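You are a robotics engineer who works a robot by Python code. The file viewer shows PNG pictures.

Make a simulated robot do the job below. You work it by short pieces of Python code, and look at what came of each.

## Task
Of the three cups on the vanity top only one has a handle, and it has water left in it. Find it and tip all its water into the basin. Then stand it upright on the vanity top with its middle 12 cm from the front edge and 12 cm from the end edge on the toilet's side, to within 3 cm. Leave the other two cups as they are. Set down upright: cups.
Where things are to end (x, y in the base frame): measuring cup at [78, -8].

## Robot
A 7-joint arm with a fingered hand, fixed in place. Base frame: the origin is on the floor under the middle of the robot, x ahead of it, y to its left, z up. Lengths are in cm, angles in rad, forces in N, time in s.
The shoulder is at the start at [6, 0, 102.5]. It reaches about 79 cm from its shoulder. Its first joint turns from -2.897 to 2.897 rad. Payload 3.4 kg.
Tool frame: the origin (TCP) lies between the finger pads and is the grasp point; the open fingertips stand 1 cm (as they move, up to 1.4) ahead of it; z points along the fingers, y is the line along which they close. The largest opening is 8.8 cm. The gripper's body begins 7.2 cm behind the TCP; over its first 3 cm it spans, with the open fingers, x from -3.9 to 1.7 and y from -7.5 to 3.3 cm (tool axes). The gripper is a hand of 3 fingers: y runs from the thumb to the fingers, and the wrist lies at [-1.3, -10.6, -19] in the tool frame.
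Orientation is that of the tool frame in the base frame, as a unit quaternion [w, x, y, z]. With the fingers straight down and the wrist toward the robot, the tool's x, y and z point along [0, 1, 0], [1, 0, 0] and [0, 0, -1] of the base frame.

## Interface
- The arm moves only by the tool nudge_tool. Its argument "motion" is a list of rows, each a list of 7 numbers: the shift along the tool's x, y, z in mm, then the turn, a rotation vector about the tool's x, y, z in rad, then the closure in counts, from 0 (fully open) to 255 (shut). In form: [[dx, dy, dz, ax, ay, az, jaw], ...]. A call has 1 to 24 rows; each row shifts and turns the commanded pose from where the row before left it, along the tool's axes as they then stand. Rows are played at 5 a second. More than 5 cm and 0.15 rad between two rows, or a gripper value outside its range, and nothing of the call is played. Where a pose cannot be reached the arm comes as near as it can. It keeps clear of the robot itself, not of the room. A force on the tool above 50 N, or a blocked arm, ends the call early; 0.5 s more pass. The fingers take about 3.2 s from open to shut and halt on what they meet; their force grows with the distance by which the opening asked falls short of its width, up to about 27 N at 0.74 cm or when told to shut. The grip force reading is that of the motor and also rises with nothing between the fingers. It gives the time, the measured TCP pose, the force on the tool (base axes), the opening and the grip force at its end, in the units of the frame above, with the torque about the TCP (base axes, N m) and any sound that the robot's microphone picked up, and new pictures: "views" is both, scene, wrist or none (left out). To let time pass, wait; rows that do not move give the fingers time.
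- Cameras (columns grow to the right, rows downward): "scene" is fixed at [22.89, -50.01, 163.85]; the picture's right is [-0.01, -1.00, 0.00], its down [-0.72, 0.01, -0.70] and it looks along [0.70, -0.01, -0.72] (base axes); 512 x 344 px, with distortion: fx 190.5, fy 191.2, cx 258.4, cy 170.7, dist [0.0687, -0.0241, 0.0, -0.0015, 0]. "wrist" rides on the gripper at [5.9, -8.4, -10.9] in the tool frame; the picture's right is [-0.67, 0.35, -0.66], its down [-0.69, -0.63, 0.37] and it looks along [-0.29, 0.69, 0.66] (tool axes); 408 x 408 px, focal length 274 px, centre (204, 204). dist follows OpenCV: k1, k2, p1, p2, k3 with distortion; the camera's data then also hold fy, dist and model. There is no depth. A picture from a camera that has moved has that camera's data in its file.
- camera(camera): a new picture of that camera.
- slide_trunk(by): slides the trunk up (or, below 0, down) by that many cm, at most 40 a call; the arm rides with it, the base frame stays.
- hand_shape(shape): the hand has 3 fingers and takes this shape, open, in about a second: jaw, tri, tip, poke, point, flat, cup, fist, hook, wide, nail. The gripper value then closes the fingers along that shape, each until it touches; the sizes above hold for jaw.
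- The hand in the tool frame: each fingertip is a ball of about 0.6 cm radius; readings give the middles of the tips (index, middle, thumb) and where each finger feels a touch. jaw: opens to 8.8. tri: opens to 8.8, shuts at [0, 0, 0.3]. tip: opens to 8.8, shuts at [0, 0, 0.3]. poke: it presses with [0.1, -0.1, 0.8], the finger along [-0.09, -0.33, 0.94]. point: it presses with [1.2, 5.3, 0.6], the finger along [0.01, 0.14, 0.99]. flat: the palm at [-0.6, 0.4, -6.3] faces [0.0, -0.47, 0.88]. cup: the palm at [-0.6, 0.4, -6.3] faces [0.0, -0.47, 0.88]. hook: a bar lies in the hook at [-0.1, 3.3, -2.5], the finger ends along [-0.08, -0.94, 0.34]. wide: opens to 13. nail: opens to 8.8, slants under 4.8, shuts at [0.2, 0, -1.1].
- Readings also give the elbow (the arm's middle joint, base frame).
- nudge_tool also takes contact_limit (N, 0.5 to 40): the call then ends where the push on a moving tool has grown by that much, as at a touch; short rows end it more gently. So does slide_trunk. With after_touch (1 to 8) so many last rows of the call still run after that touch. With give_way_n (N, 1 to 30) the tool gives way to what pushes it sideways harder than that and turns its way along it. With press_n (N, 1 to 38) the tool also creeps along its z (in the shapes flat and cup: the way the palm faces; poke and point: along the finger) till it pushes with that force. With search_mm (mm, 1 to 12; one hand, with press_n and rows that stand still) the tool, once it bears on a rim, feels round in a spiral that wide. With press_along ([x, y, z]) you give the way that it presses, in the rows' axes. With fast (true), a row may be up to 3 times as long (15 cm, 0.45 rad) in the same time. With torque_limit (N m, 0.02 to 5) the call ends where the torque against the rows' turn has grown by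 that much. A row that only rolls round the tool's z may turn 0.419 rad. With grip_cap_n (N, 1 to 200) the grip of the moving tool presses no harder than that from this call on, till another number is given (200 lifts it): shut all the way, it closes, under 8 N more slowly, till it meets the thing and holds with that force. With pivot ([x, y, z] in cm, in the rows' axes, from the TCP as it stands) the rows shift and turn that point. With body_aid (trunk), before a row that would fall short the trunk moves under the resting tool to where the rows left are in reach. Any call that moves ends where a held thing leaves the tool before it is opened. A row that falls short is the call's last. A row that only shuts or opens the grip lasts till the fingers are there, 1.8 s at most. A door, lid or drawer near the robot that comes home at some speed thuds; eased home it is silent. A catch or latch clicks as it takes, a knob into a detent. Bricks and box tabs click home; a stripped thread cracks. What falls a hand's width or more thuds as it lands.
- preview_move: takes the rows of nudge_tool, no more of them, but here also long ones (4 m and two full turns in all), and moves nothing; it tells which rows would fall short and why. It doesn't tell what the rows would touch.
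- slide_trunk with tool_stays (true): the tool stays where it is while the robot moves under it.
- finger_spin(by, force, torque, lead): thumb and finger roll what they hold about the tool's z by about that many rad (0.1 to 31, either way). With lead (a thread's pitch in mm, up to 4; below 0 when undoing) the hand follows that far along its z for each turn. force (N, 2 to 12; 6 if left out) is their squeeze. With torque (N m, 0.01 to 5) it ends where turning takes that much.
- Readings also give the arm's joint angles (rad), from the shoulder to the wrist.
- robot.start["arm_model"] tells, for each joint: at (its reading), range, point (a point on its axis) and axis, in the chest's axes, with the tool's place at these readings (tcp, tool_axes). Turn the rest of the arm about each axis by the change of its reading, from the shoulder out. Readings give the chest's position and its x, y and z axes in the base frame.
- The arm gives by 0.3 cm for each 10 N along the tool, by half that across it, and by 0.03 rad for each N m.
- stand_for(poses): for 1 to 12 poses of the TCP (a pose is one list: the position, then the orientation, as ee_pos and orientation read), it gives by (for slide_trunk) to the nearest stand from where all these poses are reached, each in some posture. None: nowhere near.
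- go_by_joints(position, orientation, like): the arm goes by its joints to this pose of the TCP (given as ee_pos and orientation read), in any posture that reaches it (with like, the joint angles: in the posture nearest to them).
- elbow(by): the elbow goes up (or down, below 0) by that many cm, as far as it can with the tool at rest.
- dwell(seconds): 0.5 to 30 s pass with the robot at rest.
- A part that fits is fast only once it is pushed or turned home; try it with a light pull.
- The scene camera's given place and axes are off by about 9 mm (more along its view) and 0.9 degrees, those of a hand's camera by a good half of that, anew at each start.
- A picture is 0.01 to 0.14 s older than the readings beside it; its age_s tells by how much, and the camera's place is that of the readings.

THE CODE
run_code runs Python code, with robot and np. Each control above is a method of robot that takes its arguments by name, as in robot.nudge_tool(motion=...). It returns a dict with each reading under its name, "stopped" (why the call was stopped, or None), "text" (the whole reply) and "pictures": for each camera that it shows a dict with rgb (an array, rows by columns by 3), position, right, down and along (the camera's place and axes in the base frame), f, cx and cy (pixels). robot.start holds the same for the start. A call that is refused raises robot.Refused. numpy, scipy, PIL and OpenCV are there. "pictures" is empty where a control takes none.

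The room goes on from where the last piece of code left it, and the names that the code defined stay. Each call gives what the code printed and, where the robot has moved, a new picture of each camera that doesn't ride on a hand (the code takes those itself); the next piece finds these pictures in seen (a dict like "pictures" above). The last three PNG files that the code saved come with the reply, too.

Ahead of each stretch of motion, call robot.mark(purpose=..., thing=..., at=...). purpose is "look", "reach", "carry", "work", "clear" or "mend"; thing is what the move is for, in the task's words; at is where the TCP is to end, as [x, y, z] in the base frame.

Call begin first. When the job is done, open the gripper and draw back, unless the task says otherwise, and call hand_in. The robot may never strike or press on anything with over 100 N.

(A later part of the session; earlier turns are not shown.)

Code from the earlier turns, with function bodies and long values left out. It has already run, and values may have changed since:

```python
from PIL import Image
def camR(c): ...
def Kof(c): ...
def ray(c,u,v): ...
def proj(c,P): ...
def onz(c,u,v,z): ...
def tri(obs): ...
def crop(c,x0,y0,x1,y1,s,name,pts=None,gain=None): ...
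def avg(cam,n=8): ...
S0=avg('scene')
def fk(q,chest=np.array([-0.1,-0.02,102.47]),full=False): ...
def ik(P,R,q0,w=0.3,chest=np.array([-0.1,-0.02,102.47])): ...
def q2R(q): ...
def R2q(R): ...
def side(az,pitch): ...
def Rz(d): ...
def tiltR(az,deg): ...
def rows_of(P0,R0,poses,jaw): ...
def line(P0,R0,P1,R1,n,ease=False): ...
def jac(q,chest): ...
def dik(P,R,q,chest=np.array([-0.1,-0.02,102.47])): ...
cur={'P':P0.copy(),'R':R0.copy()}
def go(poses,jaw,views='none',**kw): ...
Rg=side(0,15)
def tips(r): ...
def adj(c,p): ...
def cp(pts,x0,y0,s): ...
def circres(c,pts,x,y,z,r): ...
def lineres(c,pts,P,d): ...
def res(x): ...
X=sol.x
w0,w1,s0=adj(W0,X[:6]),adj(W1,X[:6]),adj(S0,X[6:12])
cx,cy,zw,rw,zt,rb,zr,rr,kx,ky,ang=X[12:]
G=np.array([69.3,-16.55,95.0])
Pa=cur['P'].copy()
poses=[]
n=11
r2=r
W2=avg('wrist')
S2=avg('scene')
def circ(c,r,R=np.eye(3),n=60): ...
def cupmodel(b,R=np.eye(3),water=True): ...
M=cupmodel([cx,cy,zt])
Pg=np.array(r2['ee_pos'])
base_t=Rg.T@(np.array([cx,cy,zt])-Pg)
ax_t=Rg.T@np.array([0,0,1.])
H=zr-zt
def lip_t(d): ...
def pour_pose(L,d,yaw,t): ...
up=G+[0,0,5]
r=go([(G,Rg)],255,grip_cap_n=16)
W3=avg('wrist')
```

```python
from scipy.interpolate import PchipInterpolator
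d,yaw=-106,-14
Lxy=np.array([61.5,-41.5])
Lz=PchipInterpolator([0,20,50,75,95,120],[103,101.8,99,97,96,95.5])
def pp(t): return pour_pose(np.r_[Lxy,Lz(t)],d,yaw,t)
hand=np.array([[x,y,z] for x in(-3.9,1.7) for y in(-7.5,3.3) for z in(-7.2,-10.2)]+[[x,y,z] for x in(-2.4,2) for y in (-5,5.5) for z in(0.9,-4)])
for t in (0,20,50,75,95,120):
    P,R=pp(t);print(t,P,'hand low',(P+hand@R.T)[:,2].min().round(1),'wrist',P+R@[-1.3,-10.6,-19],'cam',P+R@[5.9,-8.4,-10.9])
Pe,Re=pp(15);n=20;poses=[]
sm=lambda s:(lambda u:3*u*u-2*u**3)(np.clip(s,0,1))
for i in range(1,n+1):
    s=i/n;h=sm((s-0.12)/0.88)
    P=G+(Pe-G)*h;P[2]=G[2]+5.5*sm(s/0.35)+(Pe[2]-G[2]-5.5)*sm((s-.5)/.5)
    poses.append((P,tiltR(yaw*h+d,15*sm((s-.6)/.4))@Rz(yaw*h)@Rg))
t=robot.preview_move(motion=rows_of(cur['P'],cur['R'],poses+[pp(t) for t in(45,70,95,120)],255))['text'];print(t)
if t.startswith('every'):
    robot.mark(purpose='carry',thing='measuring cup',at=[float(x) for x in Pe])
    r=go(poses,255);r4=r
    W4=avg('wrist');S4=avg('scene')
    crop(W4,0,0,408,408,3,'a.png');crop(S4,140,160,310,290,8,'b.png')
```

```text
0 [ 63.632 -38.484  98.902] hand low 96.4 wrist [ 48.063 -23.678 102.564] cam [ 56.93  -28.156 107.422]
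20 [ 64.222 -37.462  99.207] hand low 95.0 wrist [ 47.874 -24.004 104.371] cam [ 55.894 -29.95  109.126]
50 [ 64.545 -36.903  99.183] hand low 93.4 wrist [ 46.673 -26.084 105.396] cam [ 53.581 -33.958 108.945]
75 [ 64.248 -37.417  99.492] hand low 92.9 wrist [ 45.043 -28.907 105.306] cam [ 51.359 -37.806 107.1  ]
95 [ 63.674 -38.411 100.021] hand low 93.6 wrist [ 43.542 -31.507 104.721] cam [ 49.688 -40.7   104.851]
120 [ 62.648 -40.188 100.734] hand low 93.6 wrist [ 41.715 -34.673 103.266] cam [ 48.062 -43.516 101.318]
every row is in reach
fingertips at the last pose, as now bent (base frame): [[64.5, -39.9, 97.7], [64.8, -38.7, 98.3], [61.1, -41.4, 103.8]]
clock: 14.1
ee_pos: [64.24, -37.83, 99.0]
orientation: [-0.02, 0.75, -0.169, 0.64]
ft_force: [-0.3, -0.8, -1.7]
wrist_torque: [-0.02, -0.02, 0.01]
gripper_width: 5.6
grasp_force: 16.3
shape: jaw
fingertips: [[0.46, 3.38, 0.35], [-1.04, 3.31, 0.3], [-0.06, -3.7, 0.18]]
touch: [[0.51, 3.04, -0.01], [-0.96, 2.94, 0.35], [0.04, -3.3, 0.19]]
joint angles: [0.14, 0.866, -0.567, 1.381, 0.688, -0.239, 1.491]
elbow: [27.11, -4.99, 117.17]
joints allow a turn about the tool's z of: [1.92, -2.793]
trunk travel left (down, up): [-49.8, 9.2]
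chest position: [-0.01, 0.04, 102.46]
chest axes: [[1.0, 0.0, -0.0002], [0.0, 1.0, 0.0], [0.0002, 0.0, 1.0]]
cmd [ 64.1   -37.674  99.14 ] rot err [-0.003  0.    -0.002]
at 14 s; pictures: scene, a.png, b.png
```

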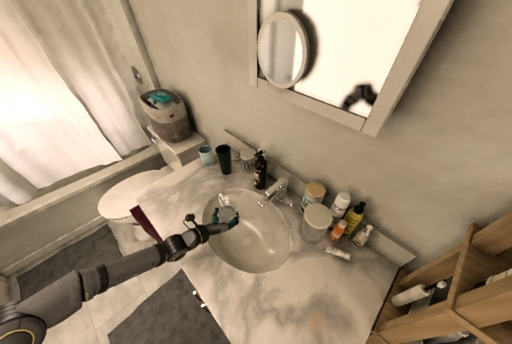

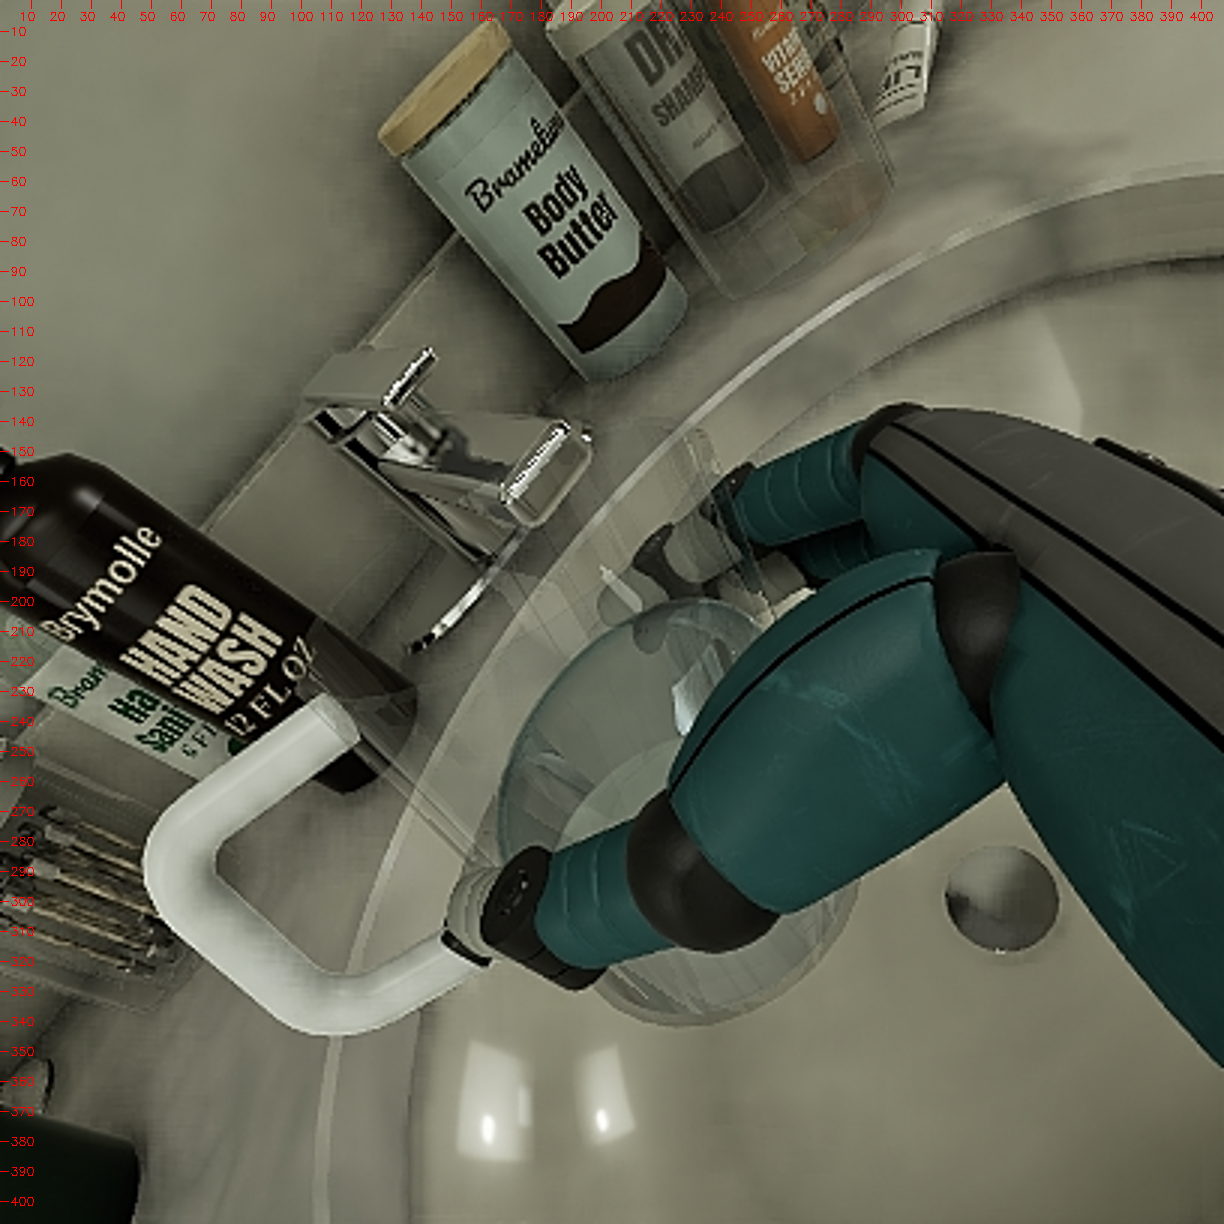

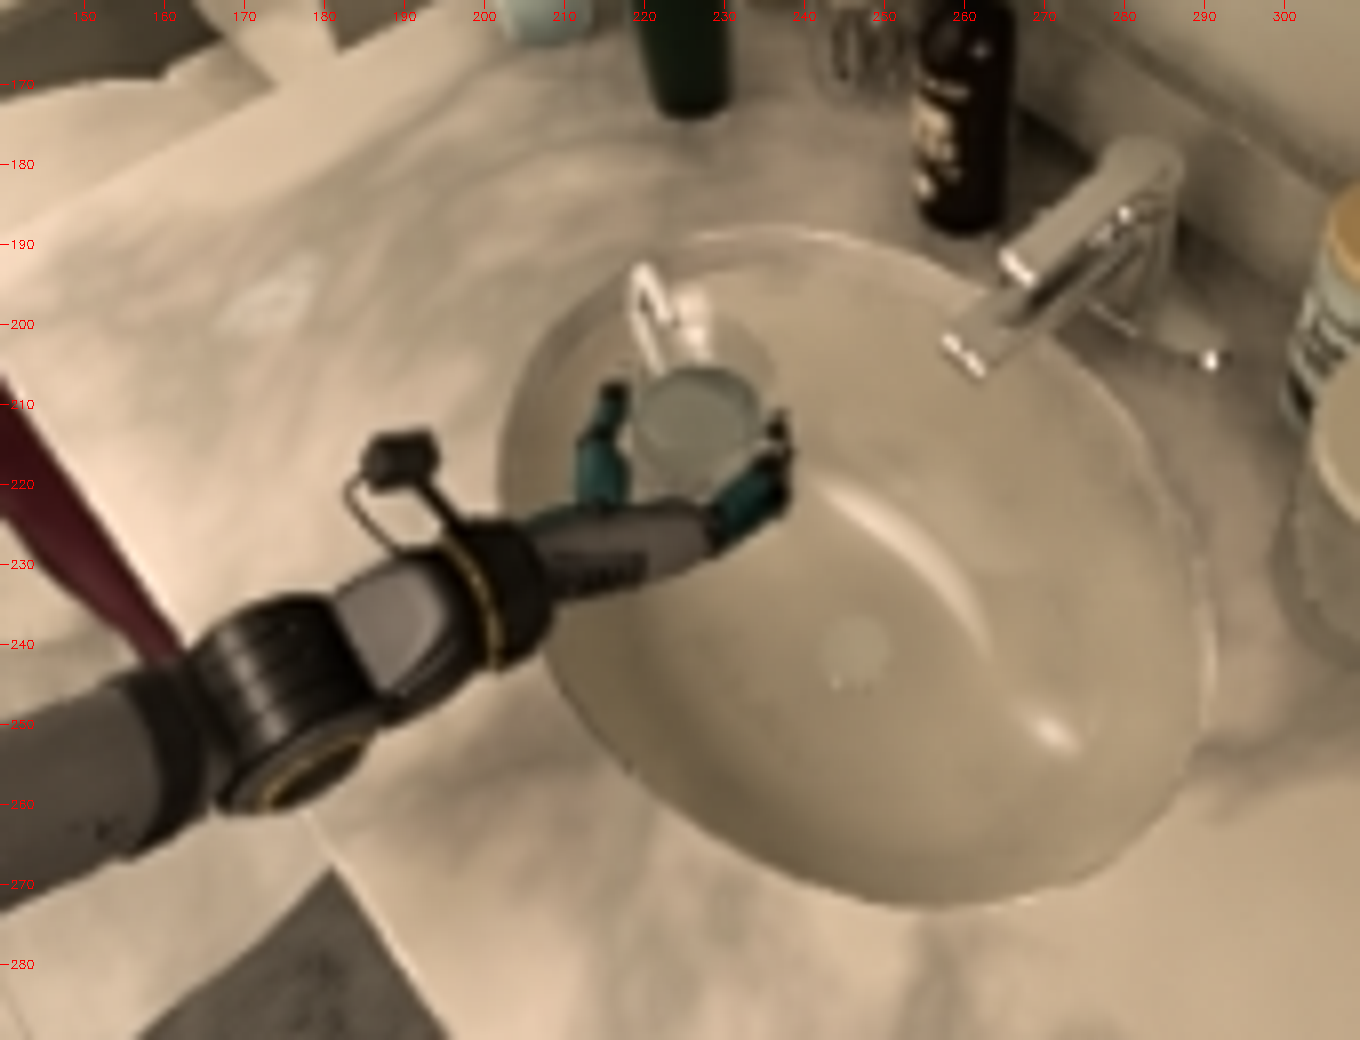

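```python
ts=[18,23,29,35,41,46,50]+list(np.arange(52.5,93,2.5))
ts2=[95.5,99,103,107,111,114.5,117,118]+[118]*8
print(len(ts))
robot.mark(purpose='work',thing='water from the measuring cup into the basin',at=[float(x) for x in pp(118)[0]])
r=go([pp(t) for t in ts],255,views='both');r5=r
if r['stopped'] is None:
    r=go([pp(t) for t in ts2],255);r6=r
W6=avg('wrist');S6=avg('scene')
crop(r5['pictures']['wrist'],0,0,408,408,2,'c.png')
crop(W6,0,0,408,408,3,'a.png');crop(S6,140,160,310,290,8,'b.png')
```

```text
24
clock: 20.3
ee_pos: [63.88, -38.45, 99.88]
orientation: [-0.476, 0.372, -0.472, 0.642]
ft_force: [-0.5, 1.0, -1.5]
wrist_torque: [0.0, -0.03, 0.0]
gripper_width: 5.6
grasp_force: 15.7
shape: jaw
fingertips: [[0.46, 3.38, 0.35], [-1.04, 3.31, 0.3], [-0.07, -3.73, 0.14]]
touch: [[0.51, 3.01, -0.1], [-0.87, 2.97, 0.25], [-0.03, -3.26, 0.24]]
joint angles: [1.264, 1.031, 0.944, 1.337, 0.293, -0.035, 1.984]
elbow: [15.87, -21.33, 114.32]
joints allow a turn about the tool's z of: [1.571, -2.793]
trunk travel left (down, up): [-49.8, 9.2]
chest position: [-0.1, 0.1, 102.44]
chest axes: [[1.0, 0.0, 0.0002], [0.0, 1.0, 0.0003], [-0.0002, -0.0003, 1.0]]
cmd [ 63.76  -38.263  99.935] rot err [ 0.001 -0.001 -0.001]
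clock: 24.1
ee_pos: [62.95, -40.27, 100.6]
orientation: [0.587, -0.2, 0.529, -0.579]
ft_force: [0.7, -0.1, -0.5]
mean force: [0.08, -0.1, -0.79]
wrist_torque: [-0.01, 0.0, 0.0]
gripper_width: 5.6
grasp_force: 16.5
shape: jaw
fingertips: [[0.46, 3.38, 0.35], [-1.04, 3.31, 0.3], [-0.03, -3.68, 0.22]]
touch: [[0.52, 3.11, 0.0], [-0.84, 2.98, 0.26], [-0.04, -3.25, 0.19]]
joint angles: [1.419, 1.278, 1.234, 1.285, 0.351, 0.07, 2.0]
elbow: [12.83, -24.54, 108.76]
joints allow a turn about the tool's z of: [1.396, -2.967]
trunk travel left (down, up): [-49.8, 9.2]
chest position: [-0.1, 0.09, 102.44]
chest axes: [[1.0, 0.0, 0.0002], [0.0, 1.0, 0.0004], [-0.0002, -0.0004, 1.0]]
cmd [ 62.739 -40.031 100.682] rot err [-0.002 -0.003 -0.005]
at 24 s; pictures: scene, c.png, a.png, b.png
```

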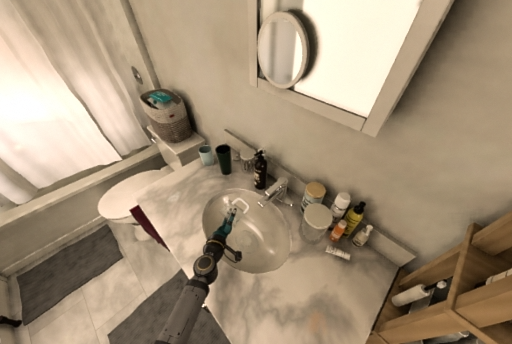

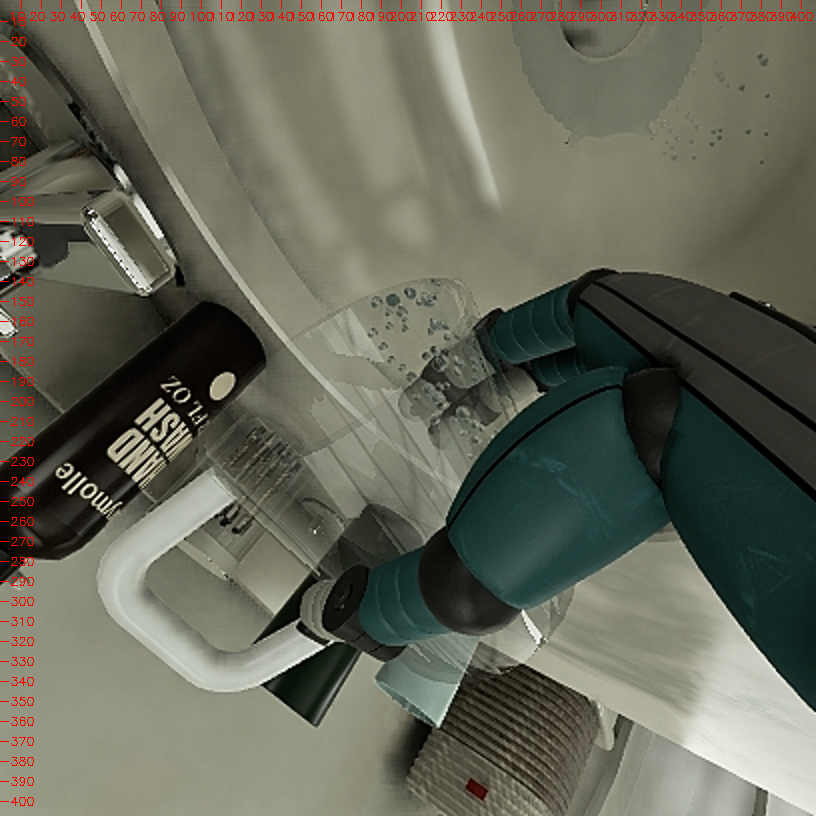

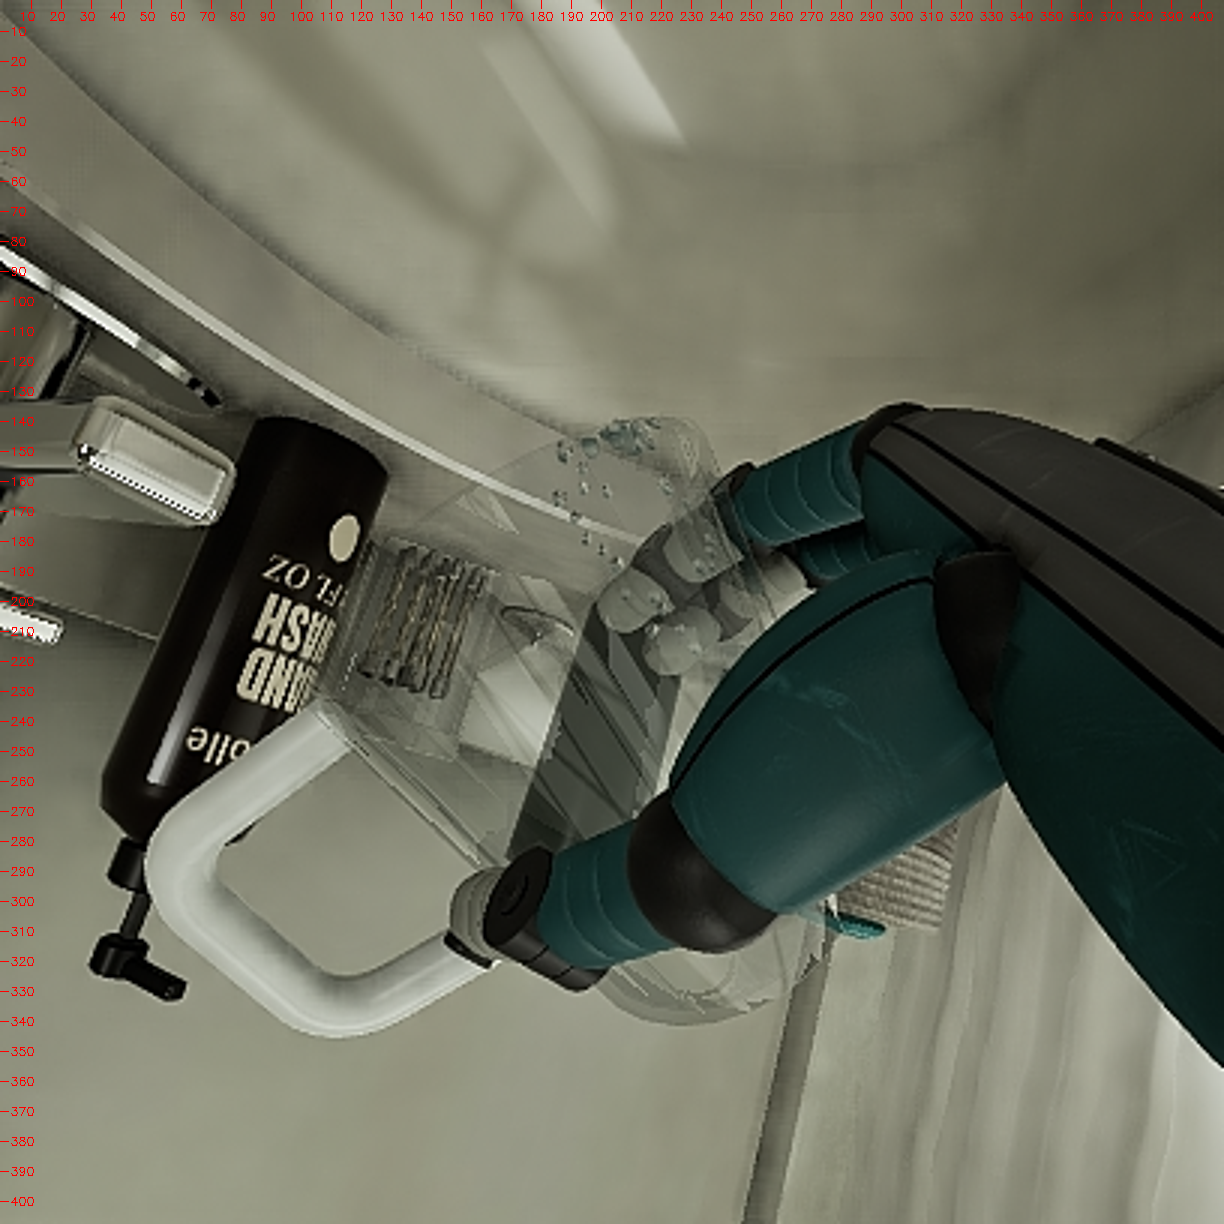

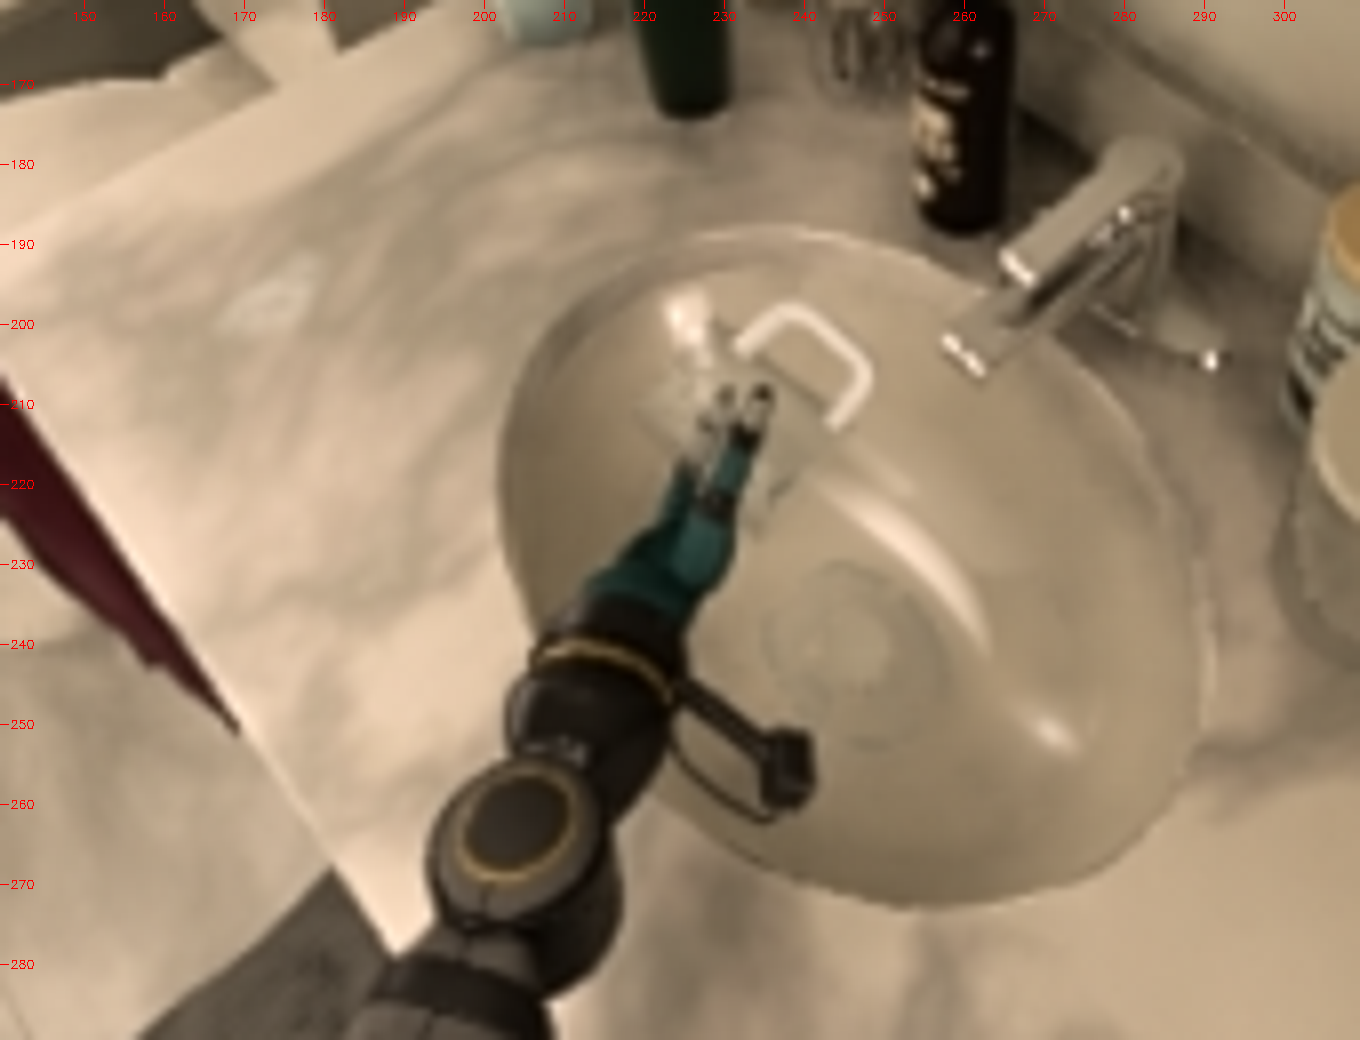

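```python
r=robot.dwell(seconds=2);print(r['text'])
W7=avg('wrist')
crop(W7,130,110,300,280,6,'a.png')
# plan the way to the goal
yawT=8
Rt=Rz(yawT)@Rg
off=Rz(yawT)@(G-np.array([cx,cy-0.12,zt]))
T=np.array([78.2,-8.0,zt])+off;print(T)
n=24;poses=[]
Tup=T+[0,0,5]
back=[pp(t) for t in (115,109,101.5,94,86.5,79,71.5,64,56.5,49)]
n=24
for i in range(1,n+1):
    s=i/n;t=49*max(0,1-i/12)**1.9;h=sm(s/0.85)
    P,_=pp(t);P=P+(Tup-P)*h;P[2]-=4.2*sm((s-0.6)/0.4)
    y_=yaw+(yawT-yaw)*h
    poses.append((P,tiltR(y_+d,t)@Rz(y_)@Rg))
allp=back+poses
rw_=np.array(rows_of(cur['P'],cur['R'],allp,255));print(np.linalg.norm(rw_[:,:3],axis=1).max(),np.linalg.norm(rw_[:,3:6],axis=1).max())
print(robot.preview_move(motion=rows_of(cur['P'],cur['R'],allp[1::2]+[(T,Rt),(T-12*Rt[:,2]+[0,0,3],Rt)],255))['text'])
```

```text
clock: 26.1
ee_pos: [62.95, -40.28, 100.6]
orientation: [0.587, -0.2, 0.529, -0.579]
ft_force: [0.1, 0.0, -1.4]
mean force: [-0.04, -0.14, -0.66]
wrist_torque: [0.0, 0.0, 0.01]
gripper_width: 5.6
grasp_force: 15.9
shape: jaw
fingertips: [[0.46, 3.38, 0.35], [-0.94, 3.48, 0.24], [-0.18, -3.68, 0.17]]
touch: [[0.55, 3.02, -0.04], [-0.94, 3.15, 0.31], [-0.11, -3.31, 0.18]]
joint angles: [1.419, 1.278, 1.234, 1.285, 0.351, 0.07, 2.0]
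elbow: [12.83, -24.54, 108.76]
trunk travel left (down, up): [-49.8, 9.2]
chest position: [-0.1, 0.09, 102.44]
chest axes: [[1.0, 0.0, 0.0002], [0.0, 1.0, 0.0004], [-0.0002, -0.0004, 1.0]]
[78.397 -7.815 95.   ]
24.542922550528083 0.13089969389957506
every row is in reach
fingertips at the last pose, as now bent (base frame): [[68.0, -12.9, 101.5], [67.6, -12.9, 100.1], [66.7, -5.9, 100.9]]
at 26 s; pictures: scene, a.png
```

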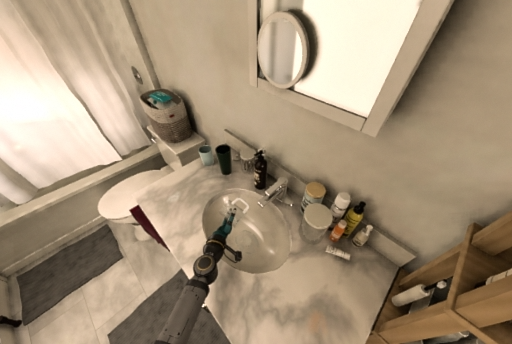

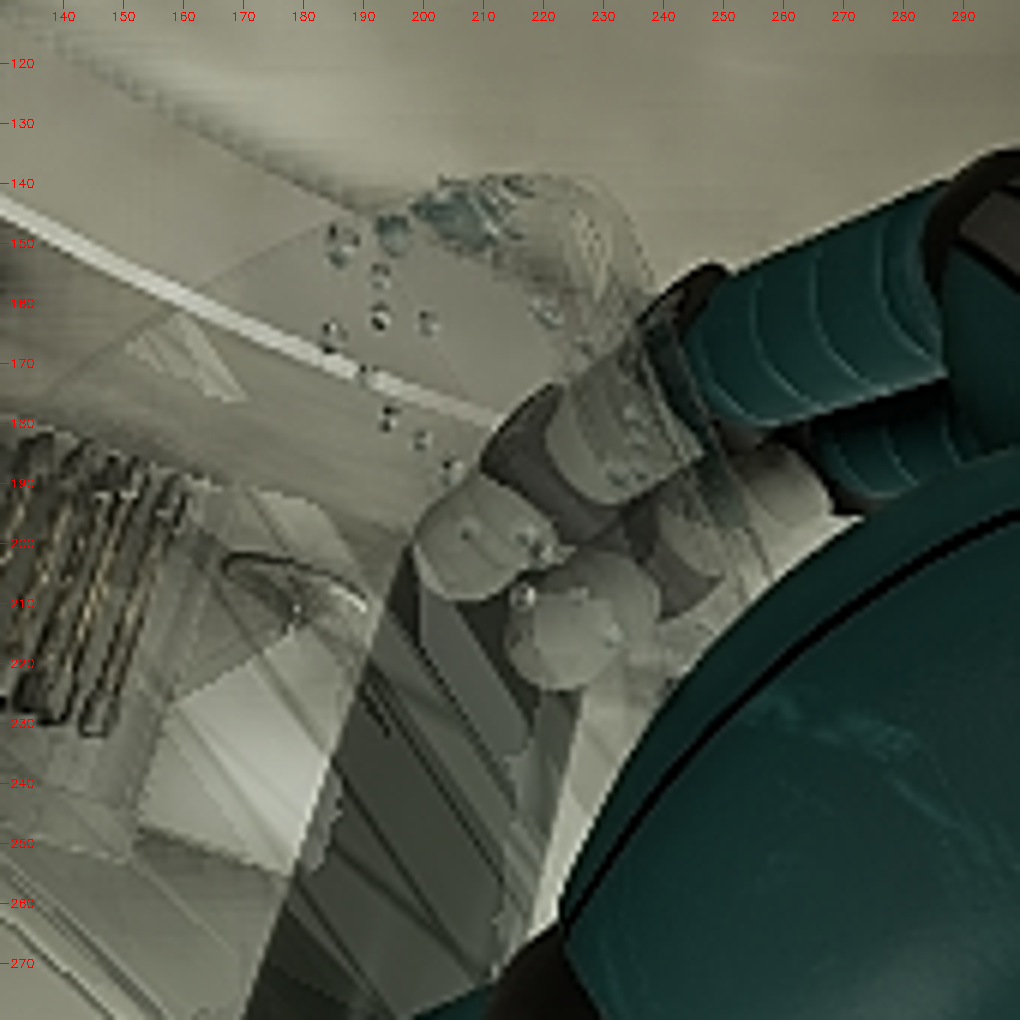

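```python
tt=[114.5,108.5,101,93,85,77,69,61,53,45,37,29,21.5,14.5,8.5,4,1]+[0]*7
poses=[]
for i,t in enumerate(tt,1):
    h=sm((i-6)/17.)
    P,_=pp(t);P=P+(Tup-P)*h;P[2]-=4.0*sm((i-16)/8)
    y_=yaw+(yawT-yaw)*h
    poses.append((P,tiltR(y_+d,t)@Rz(y_)@Rg))
rw_=np.array(rows_of(cur['P'],cur['R'],poses,255));print(np.linalg.norm(rw_[:,:3],axis=1).max(),np.linalg.norm(rw_[:,3:6],axis=1).max())
Mt=(M-Pg)@Rg
print([round((P+np.vstack([hand,Mt])@R.T)[:,2].min(),1) for P,R in poses])
t=robot.preview_move(motion=rw_.tolist())['text'];print(t)
if t.startswith('every'):
    robot.mark(purpose='carry',thing='measuring cup',at=[float(x) for x in T])
    r=go(poses,255);r8=r
    W8=avg('wrist');S8=avg('scene')
    M8=np.array(r['ee_pos'])+Mt@q2R(r['orientation']).T
    crop(W8,0,0,408,408,3,'a.png',pts=proj(adj(W8,X[:6]),M8));crop(S8,115,150,230,250,10,'b.png',pts=proj(s0,M8))
```

```text
28.037768970285306 0.1427286356598905
[np.float64(93.6), np.float64(93.6), np.float64(93.6), np.float64(93.5), np.float64(93.1), np.float64(92.9), np.float64(92.8), np.float64(93.0), np.float64(93.3), np.float64(93.8), np.float64(94.2), np.float64(94.4), np.float64(94.6), np.float64(94.8), np.float64(95.1), np.float64(95.4), np.float64(95.5), np.float64(95.2), np.float64(94.6), np.float64(93.9), np.float64(93.2), np.float64(92.6), np.float64(92.2), np.float64(92.0)]
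every row is in reach
fingertips at the last pose, as now bent (base frame): [[79.4, -11.3, 96.4], [79.0, -11.3, 95.0], [78.1, -4.3, 95.8]]
clock: 32.0
ee_pos: [78.56, -7.92, 95.91]
orientation: [-0.04, 0.792, 0.054, 0.607]
ft_force: [0.1, -0.1, -1.2]
wrist_torque: [0.0, 0.0, 0.0]
gripper_width: 5.6
grasp_force: 16.0
shape: jaw
fingertips: [[0.49, 3.31, 0.36], [-0.94, 3.48, 0.24], [-0.18, -3.68, 0.17]]
touch: [[0.53, 3.1, -0.05], [-0.99, 3.13, 0.31], [-0.01, -3.27, 0.2]]
joint angles: [-0.586, 1.611, -1.539, 1.075, 1.363, 0.166, 1.644]
elbow: [29.49, 11.42, 101.47]
joints allow a turn about the tool's z of: [1.396, -2.269]
trunk travel left (down, up): [-49.8, 9.2]
chest position: [0.04, 0.09, 102.38]
chest axes: [[1.0, 0.0, -0.0003], [0.0, 1.0, -0.0007], [0.0003, 0.0007, 1.0]]
cmd [78.397 -7.815 96.   ] rot err [-0.002  0.001 -0.005]
at 32 s; pictures: scene, a.png, b.png
```

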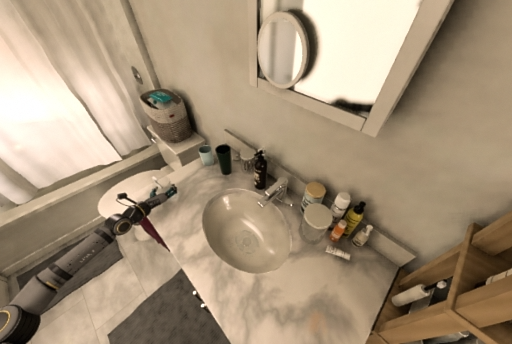

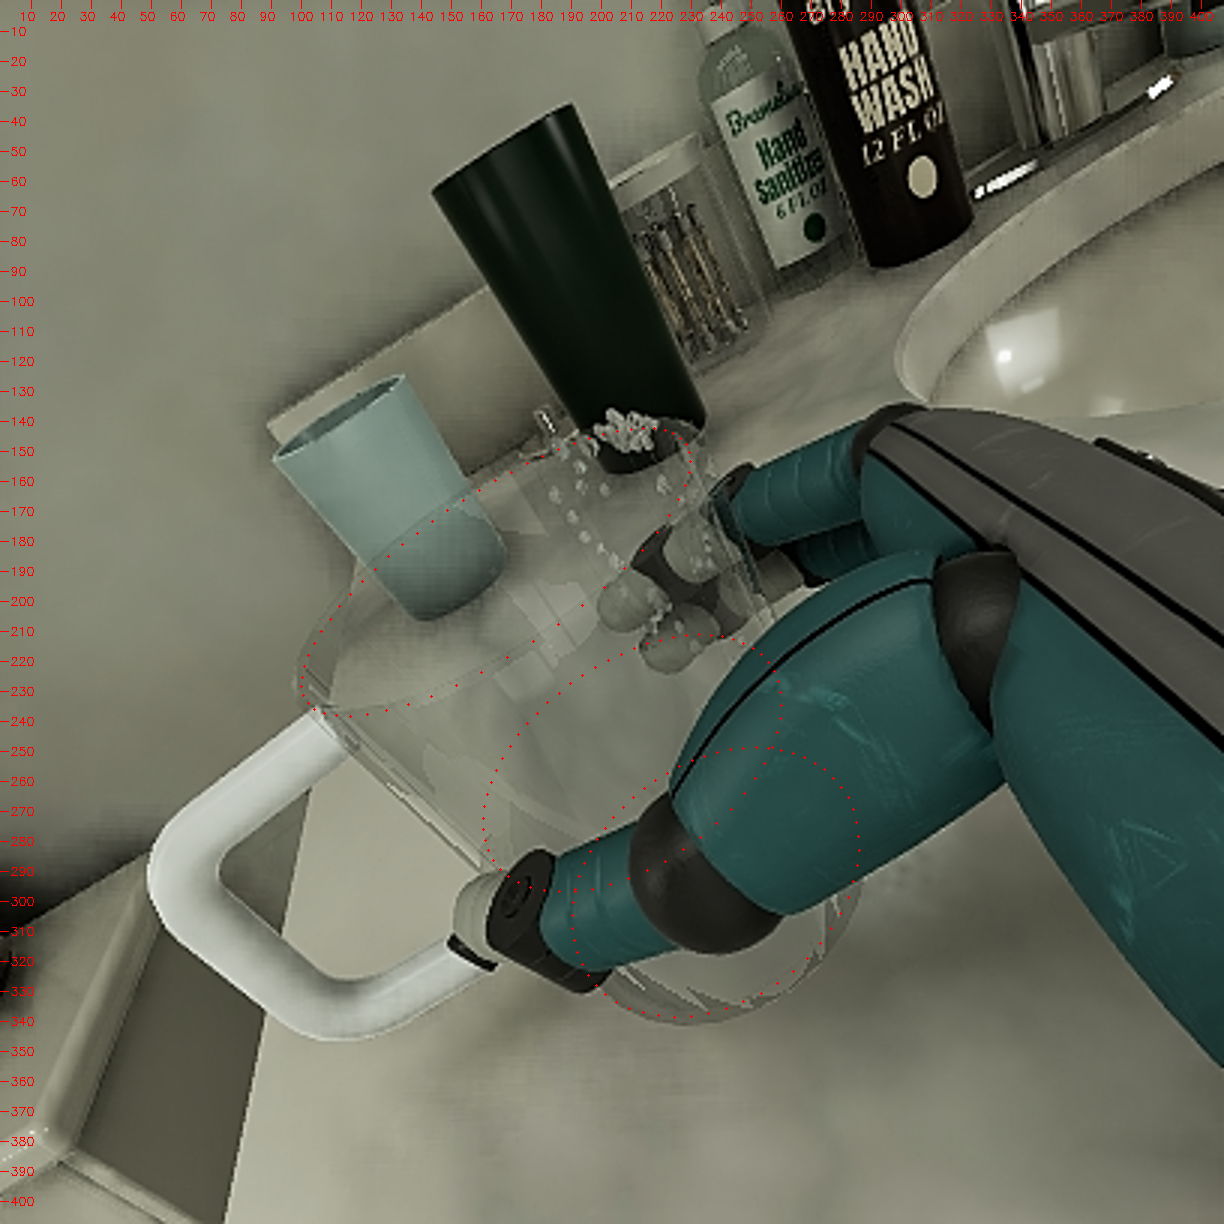

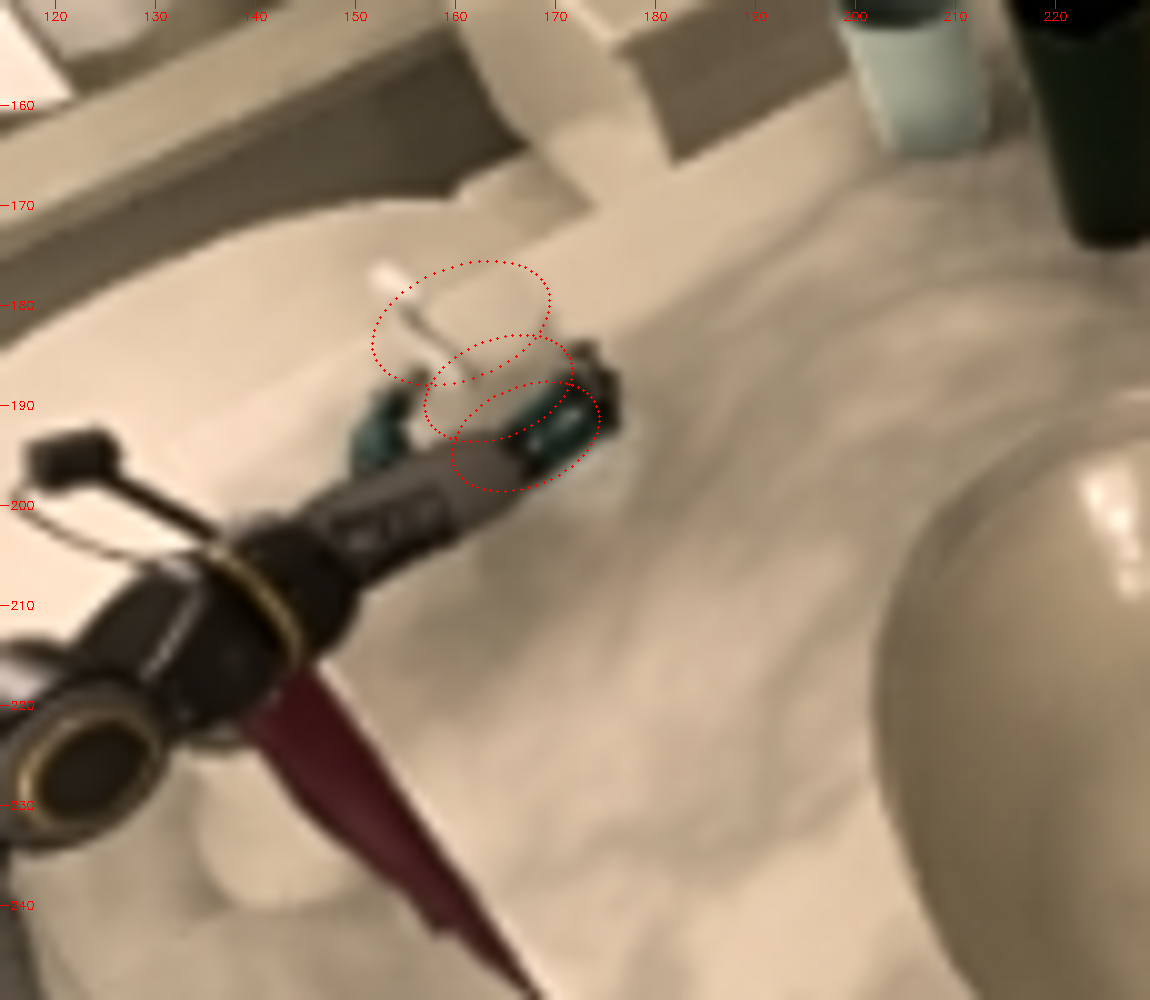

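```python
robot.mark(purpose='carry',thing='measuring cup',at=[float(x) for x in T])
poses=[(np.r_[T[:2],z],Rt) for z in (95.7,95.45,95.25,95.1,95.0,94.9,94.8,94.72)]
r=go(poses,255,contact_limit=3);r9=r
```

```text
clock: 34.1
ee_pos: [78.47, -7.89, 94.84]
orientation: [-0.04, 0.792, 0.055, 0.607]
ft_force: [-0.5, 0.9, 2.1]
wrist_torque: [-0.05, 0.02, -0.05]
gripper_width: 5.6
grasp_force: 15.7
shape: jaw
fingertips: [[0.49, 3.31, 0.36], [-0.94, 3.48, 0.24], [0.16, -3.71, 0.14]]
touch: [[0.46, 3.1, 0.01], [-0.93, 2.94, 0.36], [0.15, -3.36, 0.29]]
joint angles: [-0.583, 1.641, -1.543, 1.066, 1.358, 0.155, 1.674]
elbow: [29.56, 11.24, 100.45]
joints allow a turn about the tool's z of: [1.396, -2.269]
trunk travel left (down, up): [-49.8, 9.2]
chest position: [0.01, 0.1, 102.38]
chest axes: [[1.0, 0.0, 0.0], [0.0, 1.0, -0.0008], [0.0, 0.0008, 1.0]]
cmd [78.397 -7.815 94.72 ] rot err [-0.004  0.001 -0.004]
at 34 s; pictures: scene
```

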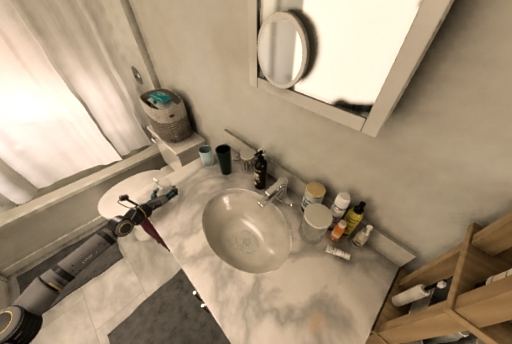

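```python
Pa=cur['P'].copy();E=Pa-14*Rt[:,2]+[0,0,4]
robot.mark(purpose='clear',thing='measuring cup',at=[float(x) for x in E])
r=go([(Pa,Rt)],0)
if r['gripper_width']>8.4:
    poses=line(Pa,Rt,E,Rt,10,ease=True)
    t=robot.preview_move(motion=rows_of(cur['P'],cur['R'],poses,0))['text'];print(t)
    if t.startswith('every'): r=go(poses,0)
W9=avg('wrist');S9=avg('scene')
M9=cupmodel([78.2,-8.0,zt],water=False)
crop(W9,0,0,408,408,3,'a.png',pts=proj(adj(W9,X[:6]),M9));crop(S9,115,130,385,290,5,'b.png',pts=proj(s0,M9))
Image.fromarray(np.clip(np.abs(S9['rgb']-S0['rgb'])*4,0,255).astype(np.uint8)).resize((1536,1032)).save('c.png')
```

```text
clock: 35.4
ee_pos: [78.43, -7.92, 94.69]
orientation: [-0.04, 0.792, 0.054, 0.607]
ft_force: [0.7, 0.0, 0.5]
mean force: [0.2, -0.02, 1.13]
wrist_torque: [0.03, 0.0, -0.01]
gripper_width: 8.74
grasp_force: 0.0
shape: jaw
fingertips: [[0.56, 5.02, 0.27], [-0.92, 5.02, 0.25], [-0.09, -5.04, 0.16]]
joint angles: [-0.583, 1.642, -1.543, 1.066, 1.36, 0.155, 1.676]
elbow: [29.82, 11.4, 100.44]
joints allow a turn about the tool's z of: [1.396, -2.269]
trunk travel left (down, up): [-49.8, 9.2]
chest position: [0.03, 0.09, 102.38]
chest axes: [[1.0, 0.0, -0.0002], [0.0, 1.0, -0.0007], [0.0002, 0.0007, 1.0]]
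cmd [78.397 -7.815 94.72 ] rot err [-0.002  0.001 -0.005]
every row is in reach
fingertips at the last pose, as now bent (base frame): [[66.2, -14.7, 102.7], [65.9, -14.8, 101.4], [64.6, -4.9, 102.3]]
clock: 38.0
ee_pos: [65.18, -9.84, 102.27]
orientation: [-0.04, 0.792, 0.054, 0.607]
ft_force: [0.1, 0.4, 0.6]
wrist_torque: [0.01, 0.0, 0.01]
gripper_width: 8.73
grasp_force: 0.1
shape: jaw
fingertips: [[0.6, 4.88, 0.25], [-0.92, 5.02, 0.25], [-0.09, -5.04, 0.16]]
joint angles: [-0.733, 0.658, -0.946, 1.876, 0.675, -0.408, 1.391]
elbow: [20.72, 9.7, 122.08]
joints allow a turn about the tool's z of: [3.491, -6.283]
trunk travel left (down, up): [-49.8, 9.2]
chest position: [-0.0, 0.09, 102.41]
chest axes: [[1.0, 0.0, 0.0001], [0.0, 1.0, -0.0006], [-0.0001, 0.0006, 1.0]]
cmd [ 65.006  -9.697 102.343] rot err [-0.002  0.001 -0.005]
at 38 s; pictures: scene, a.png, b.png, c.png
```

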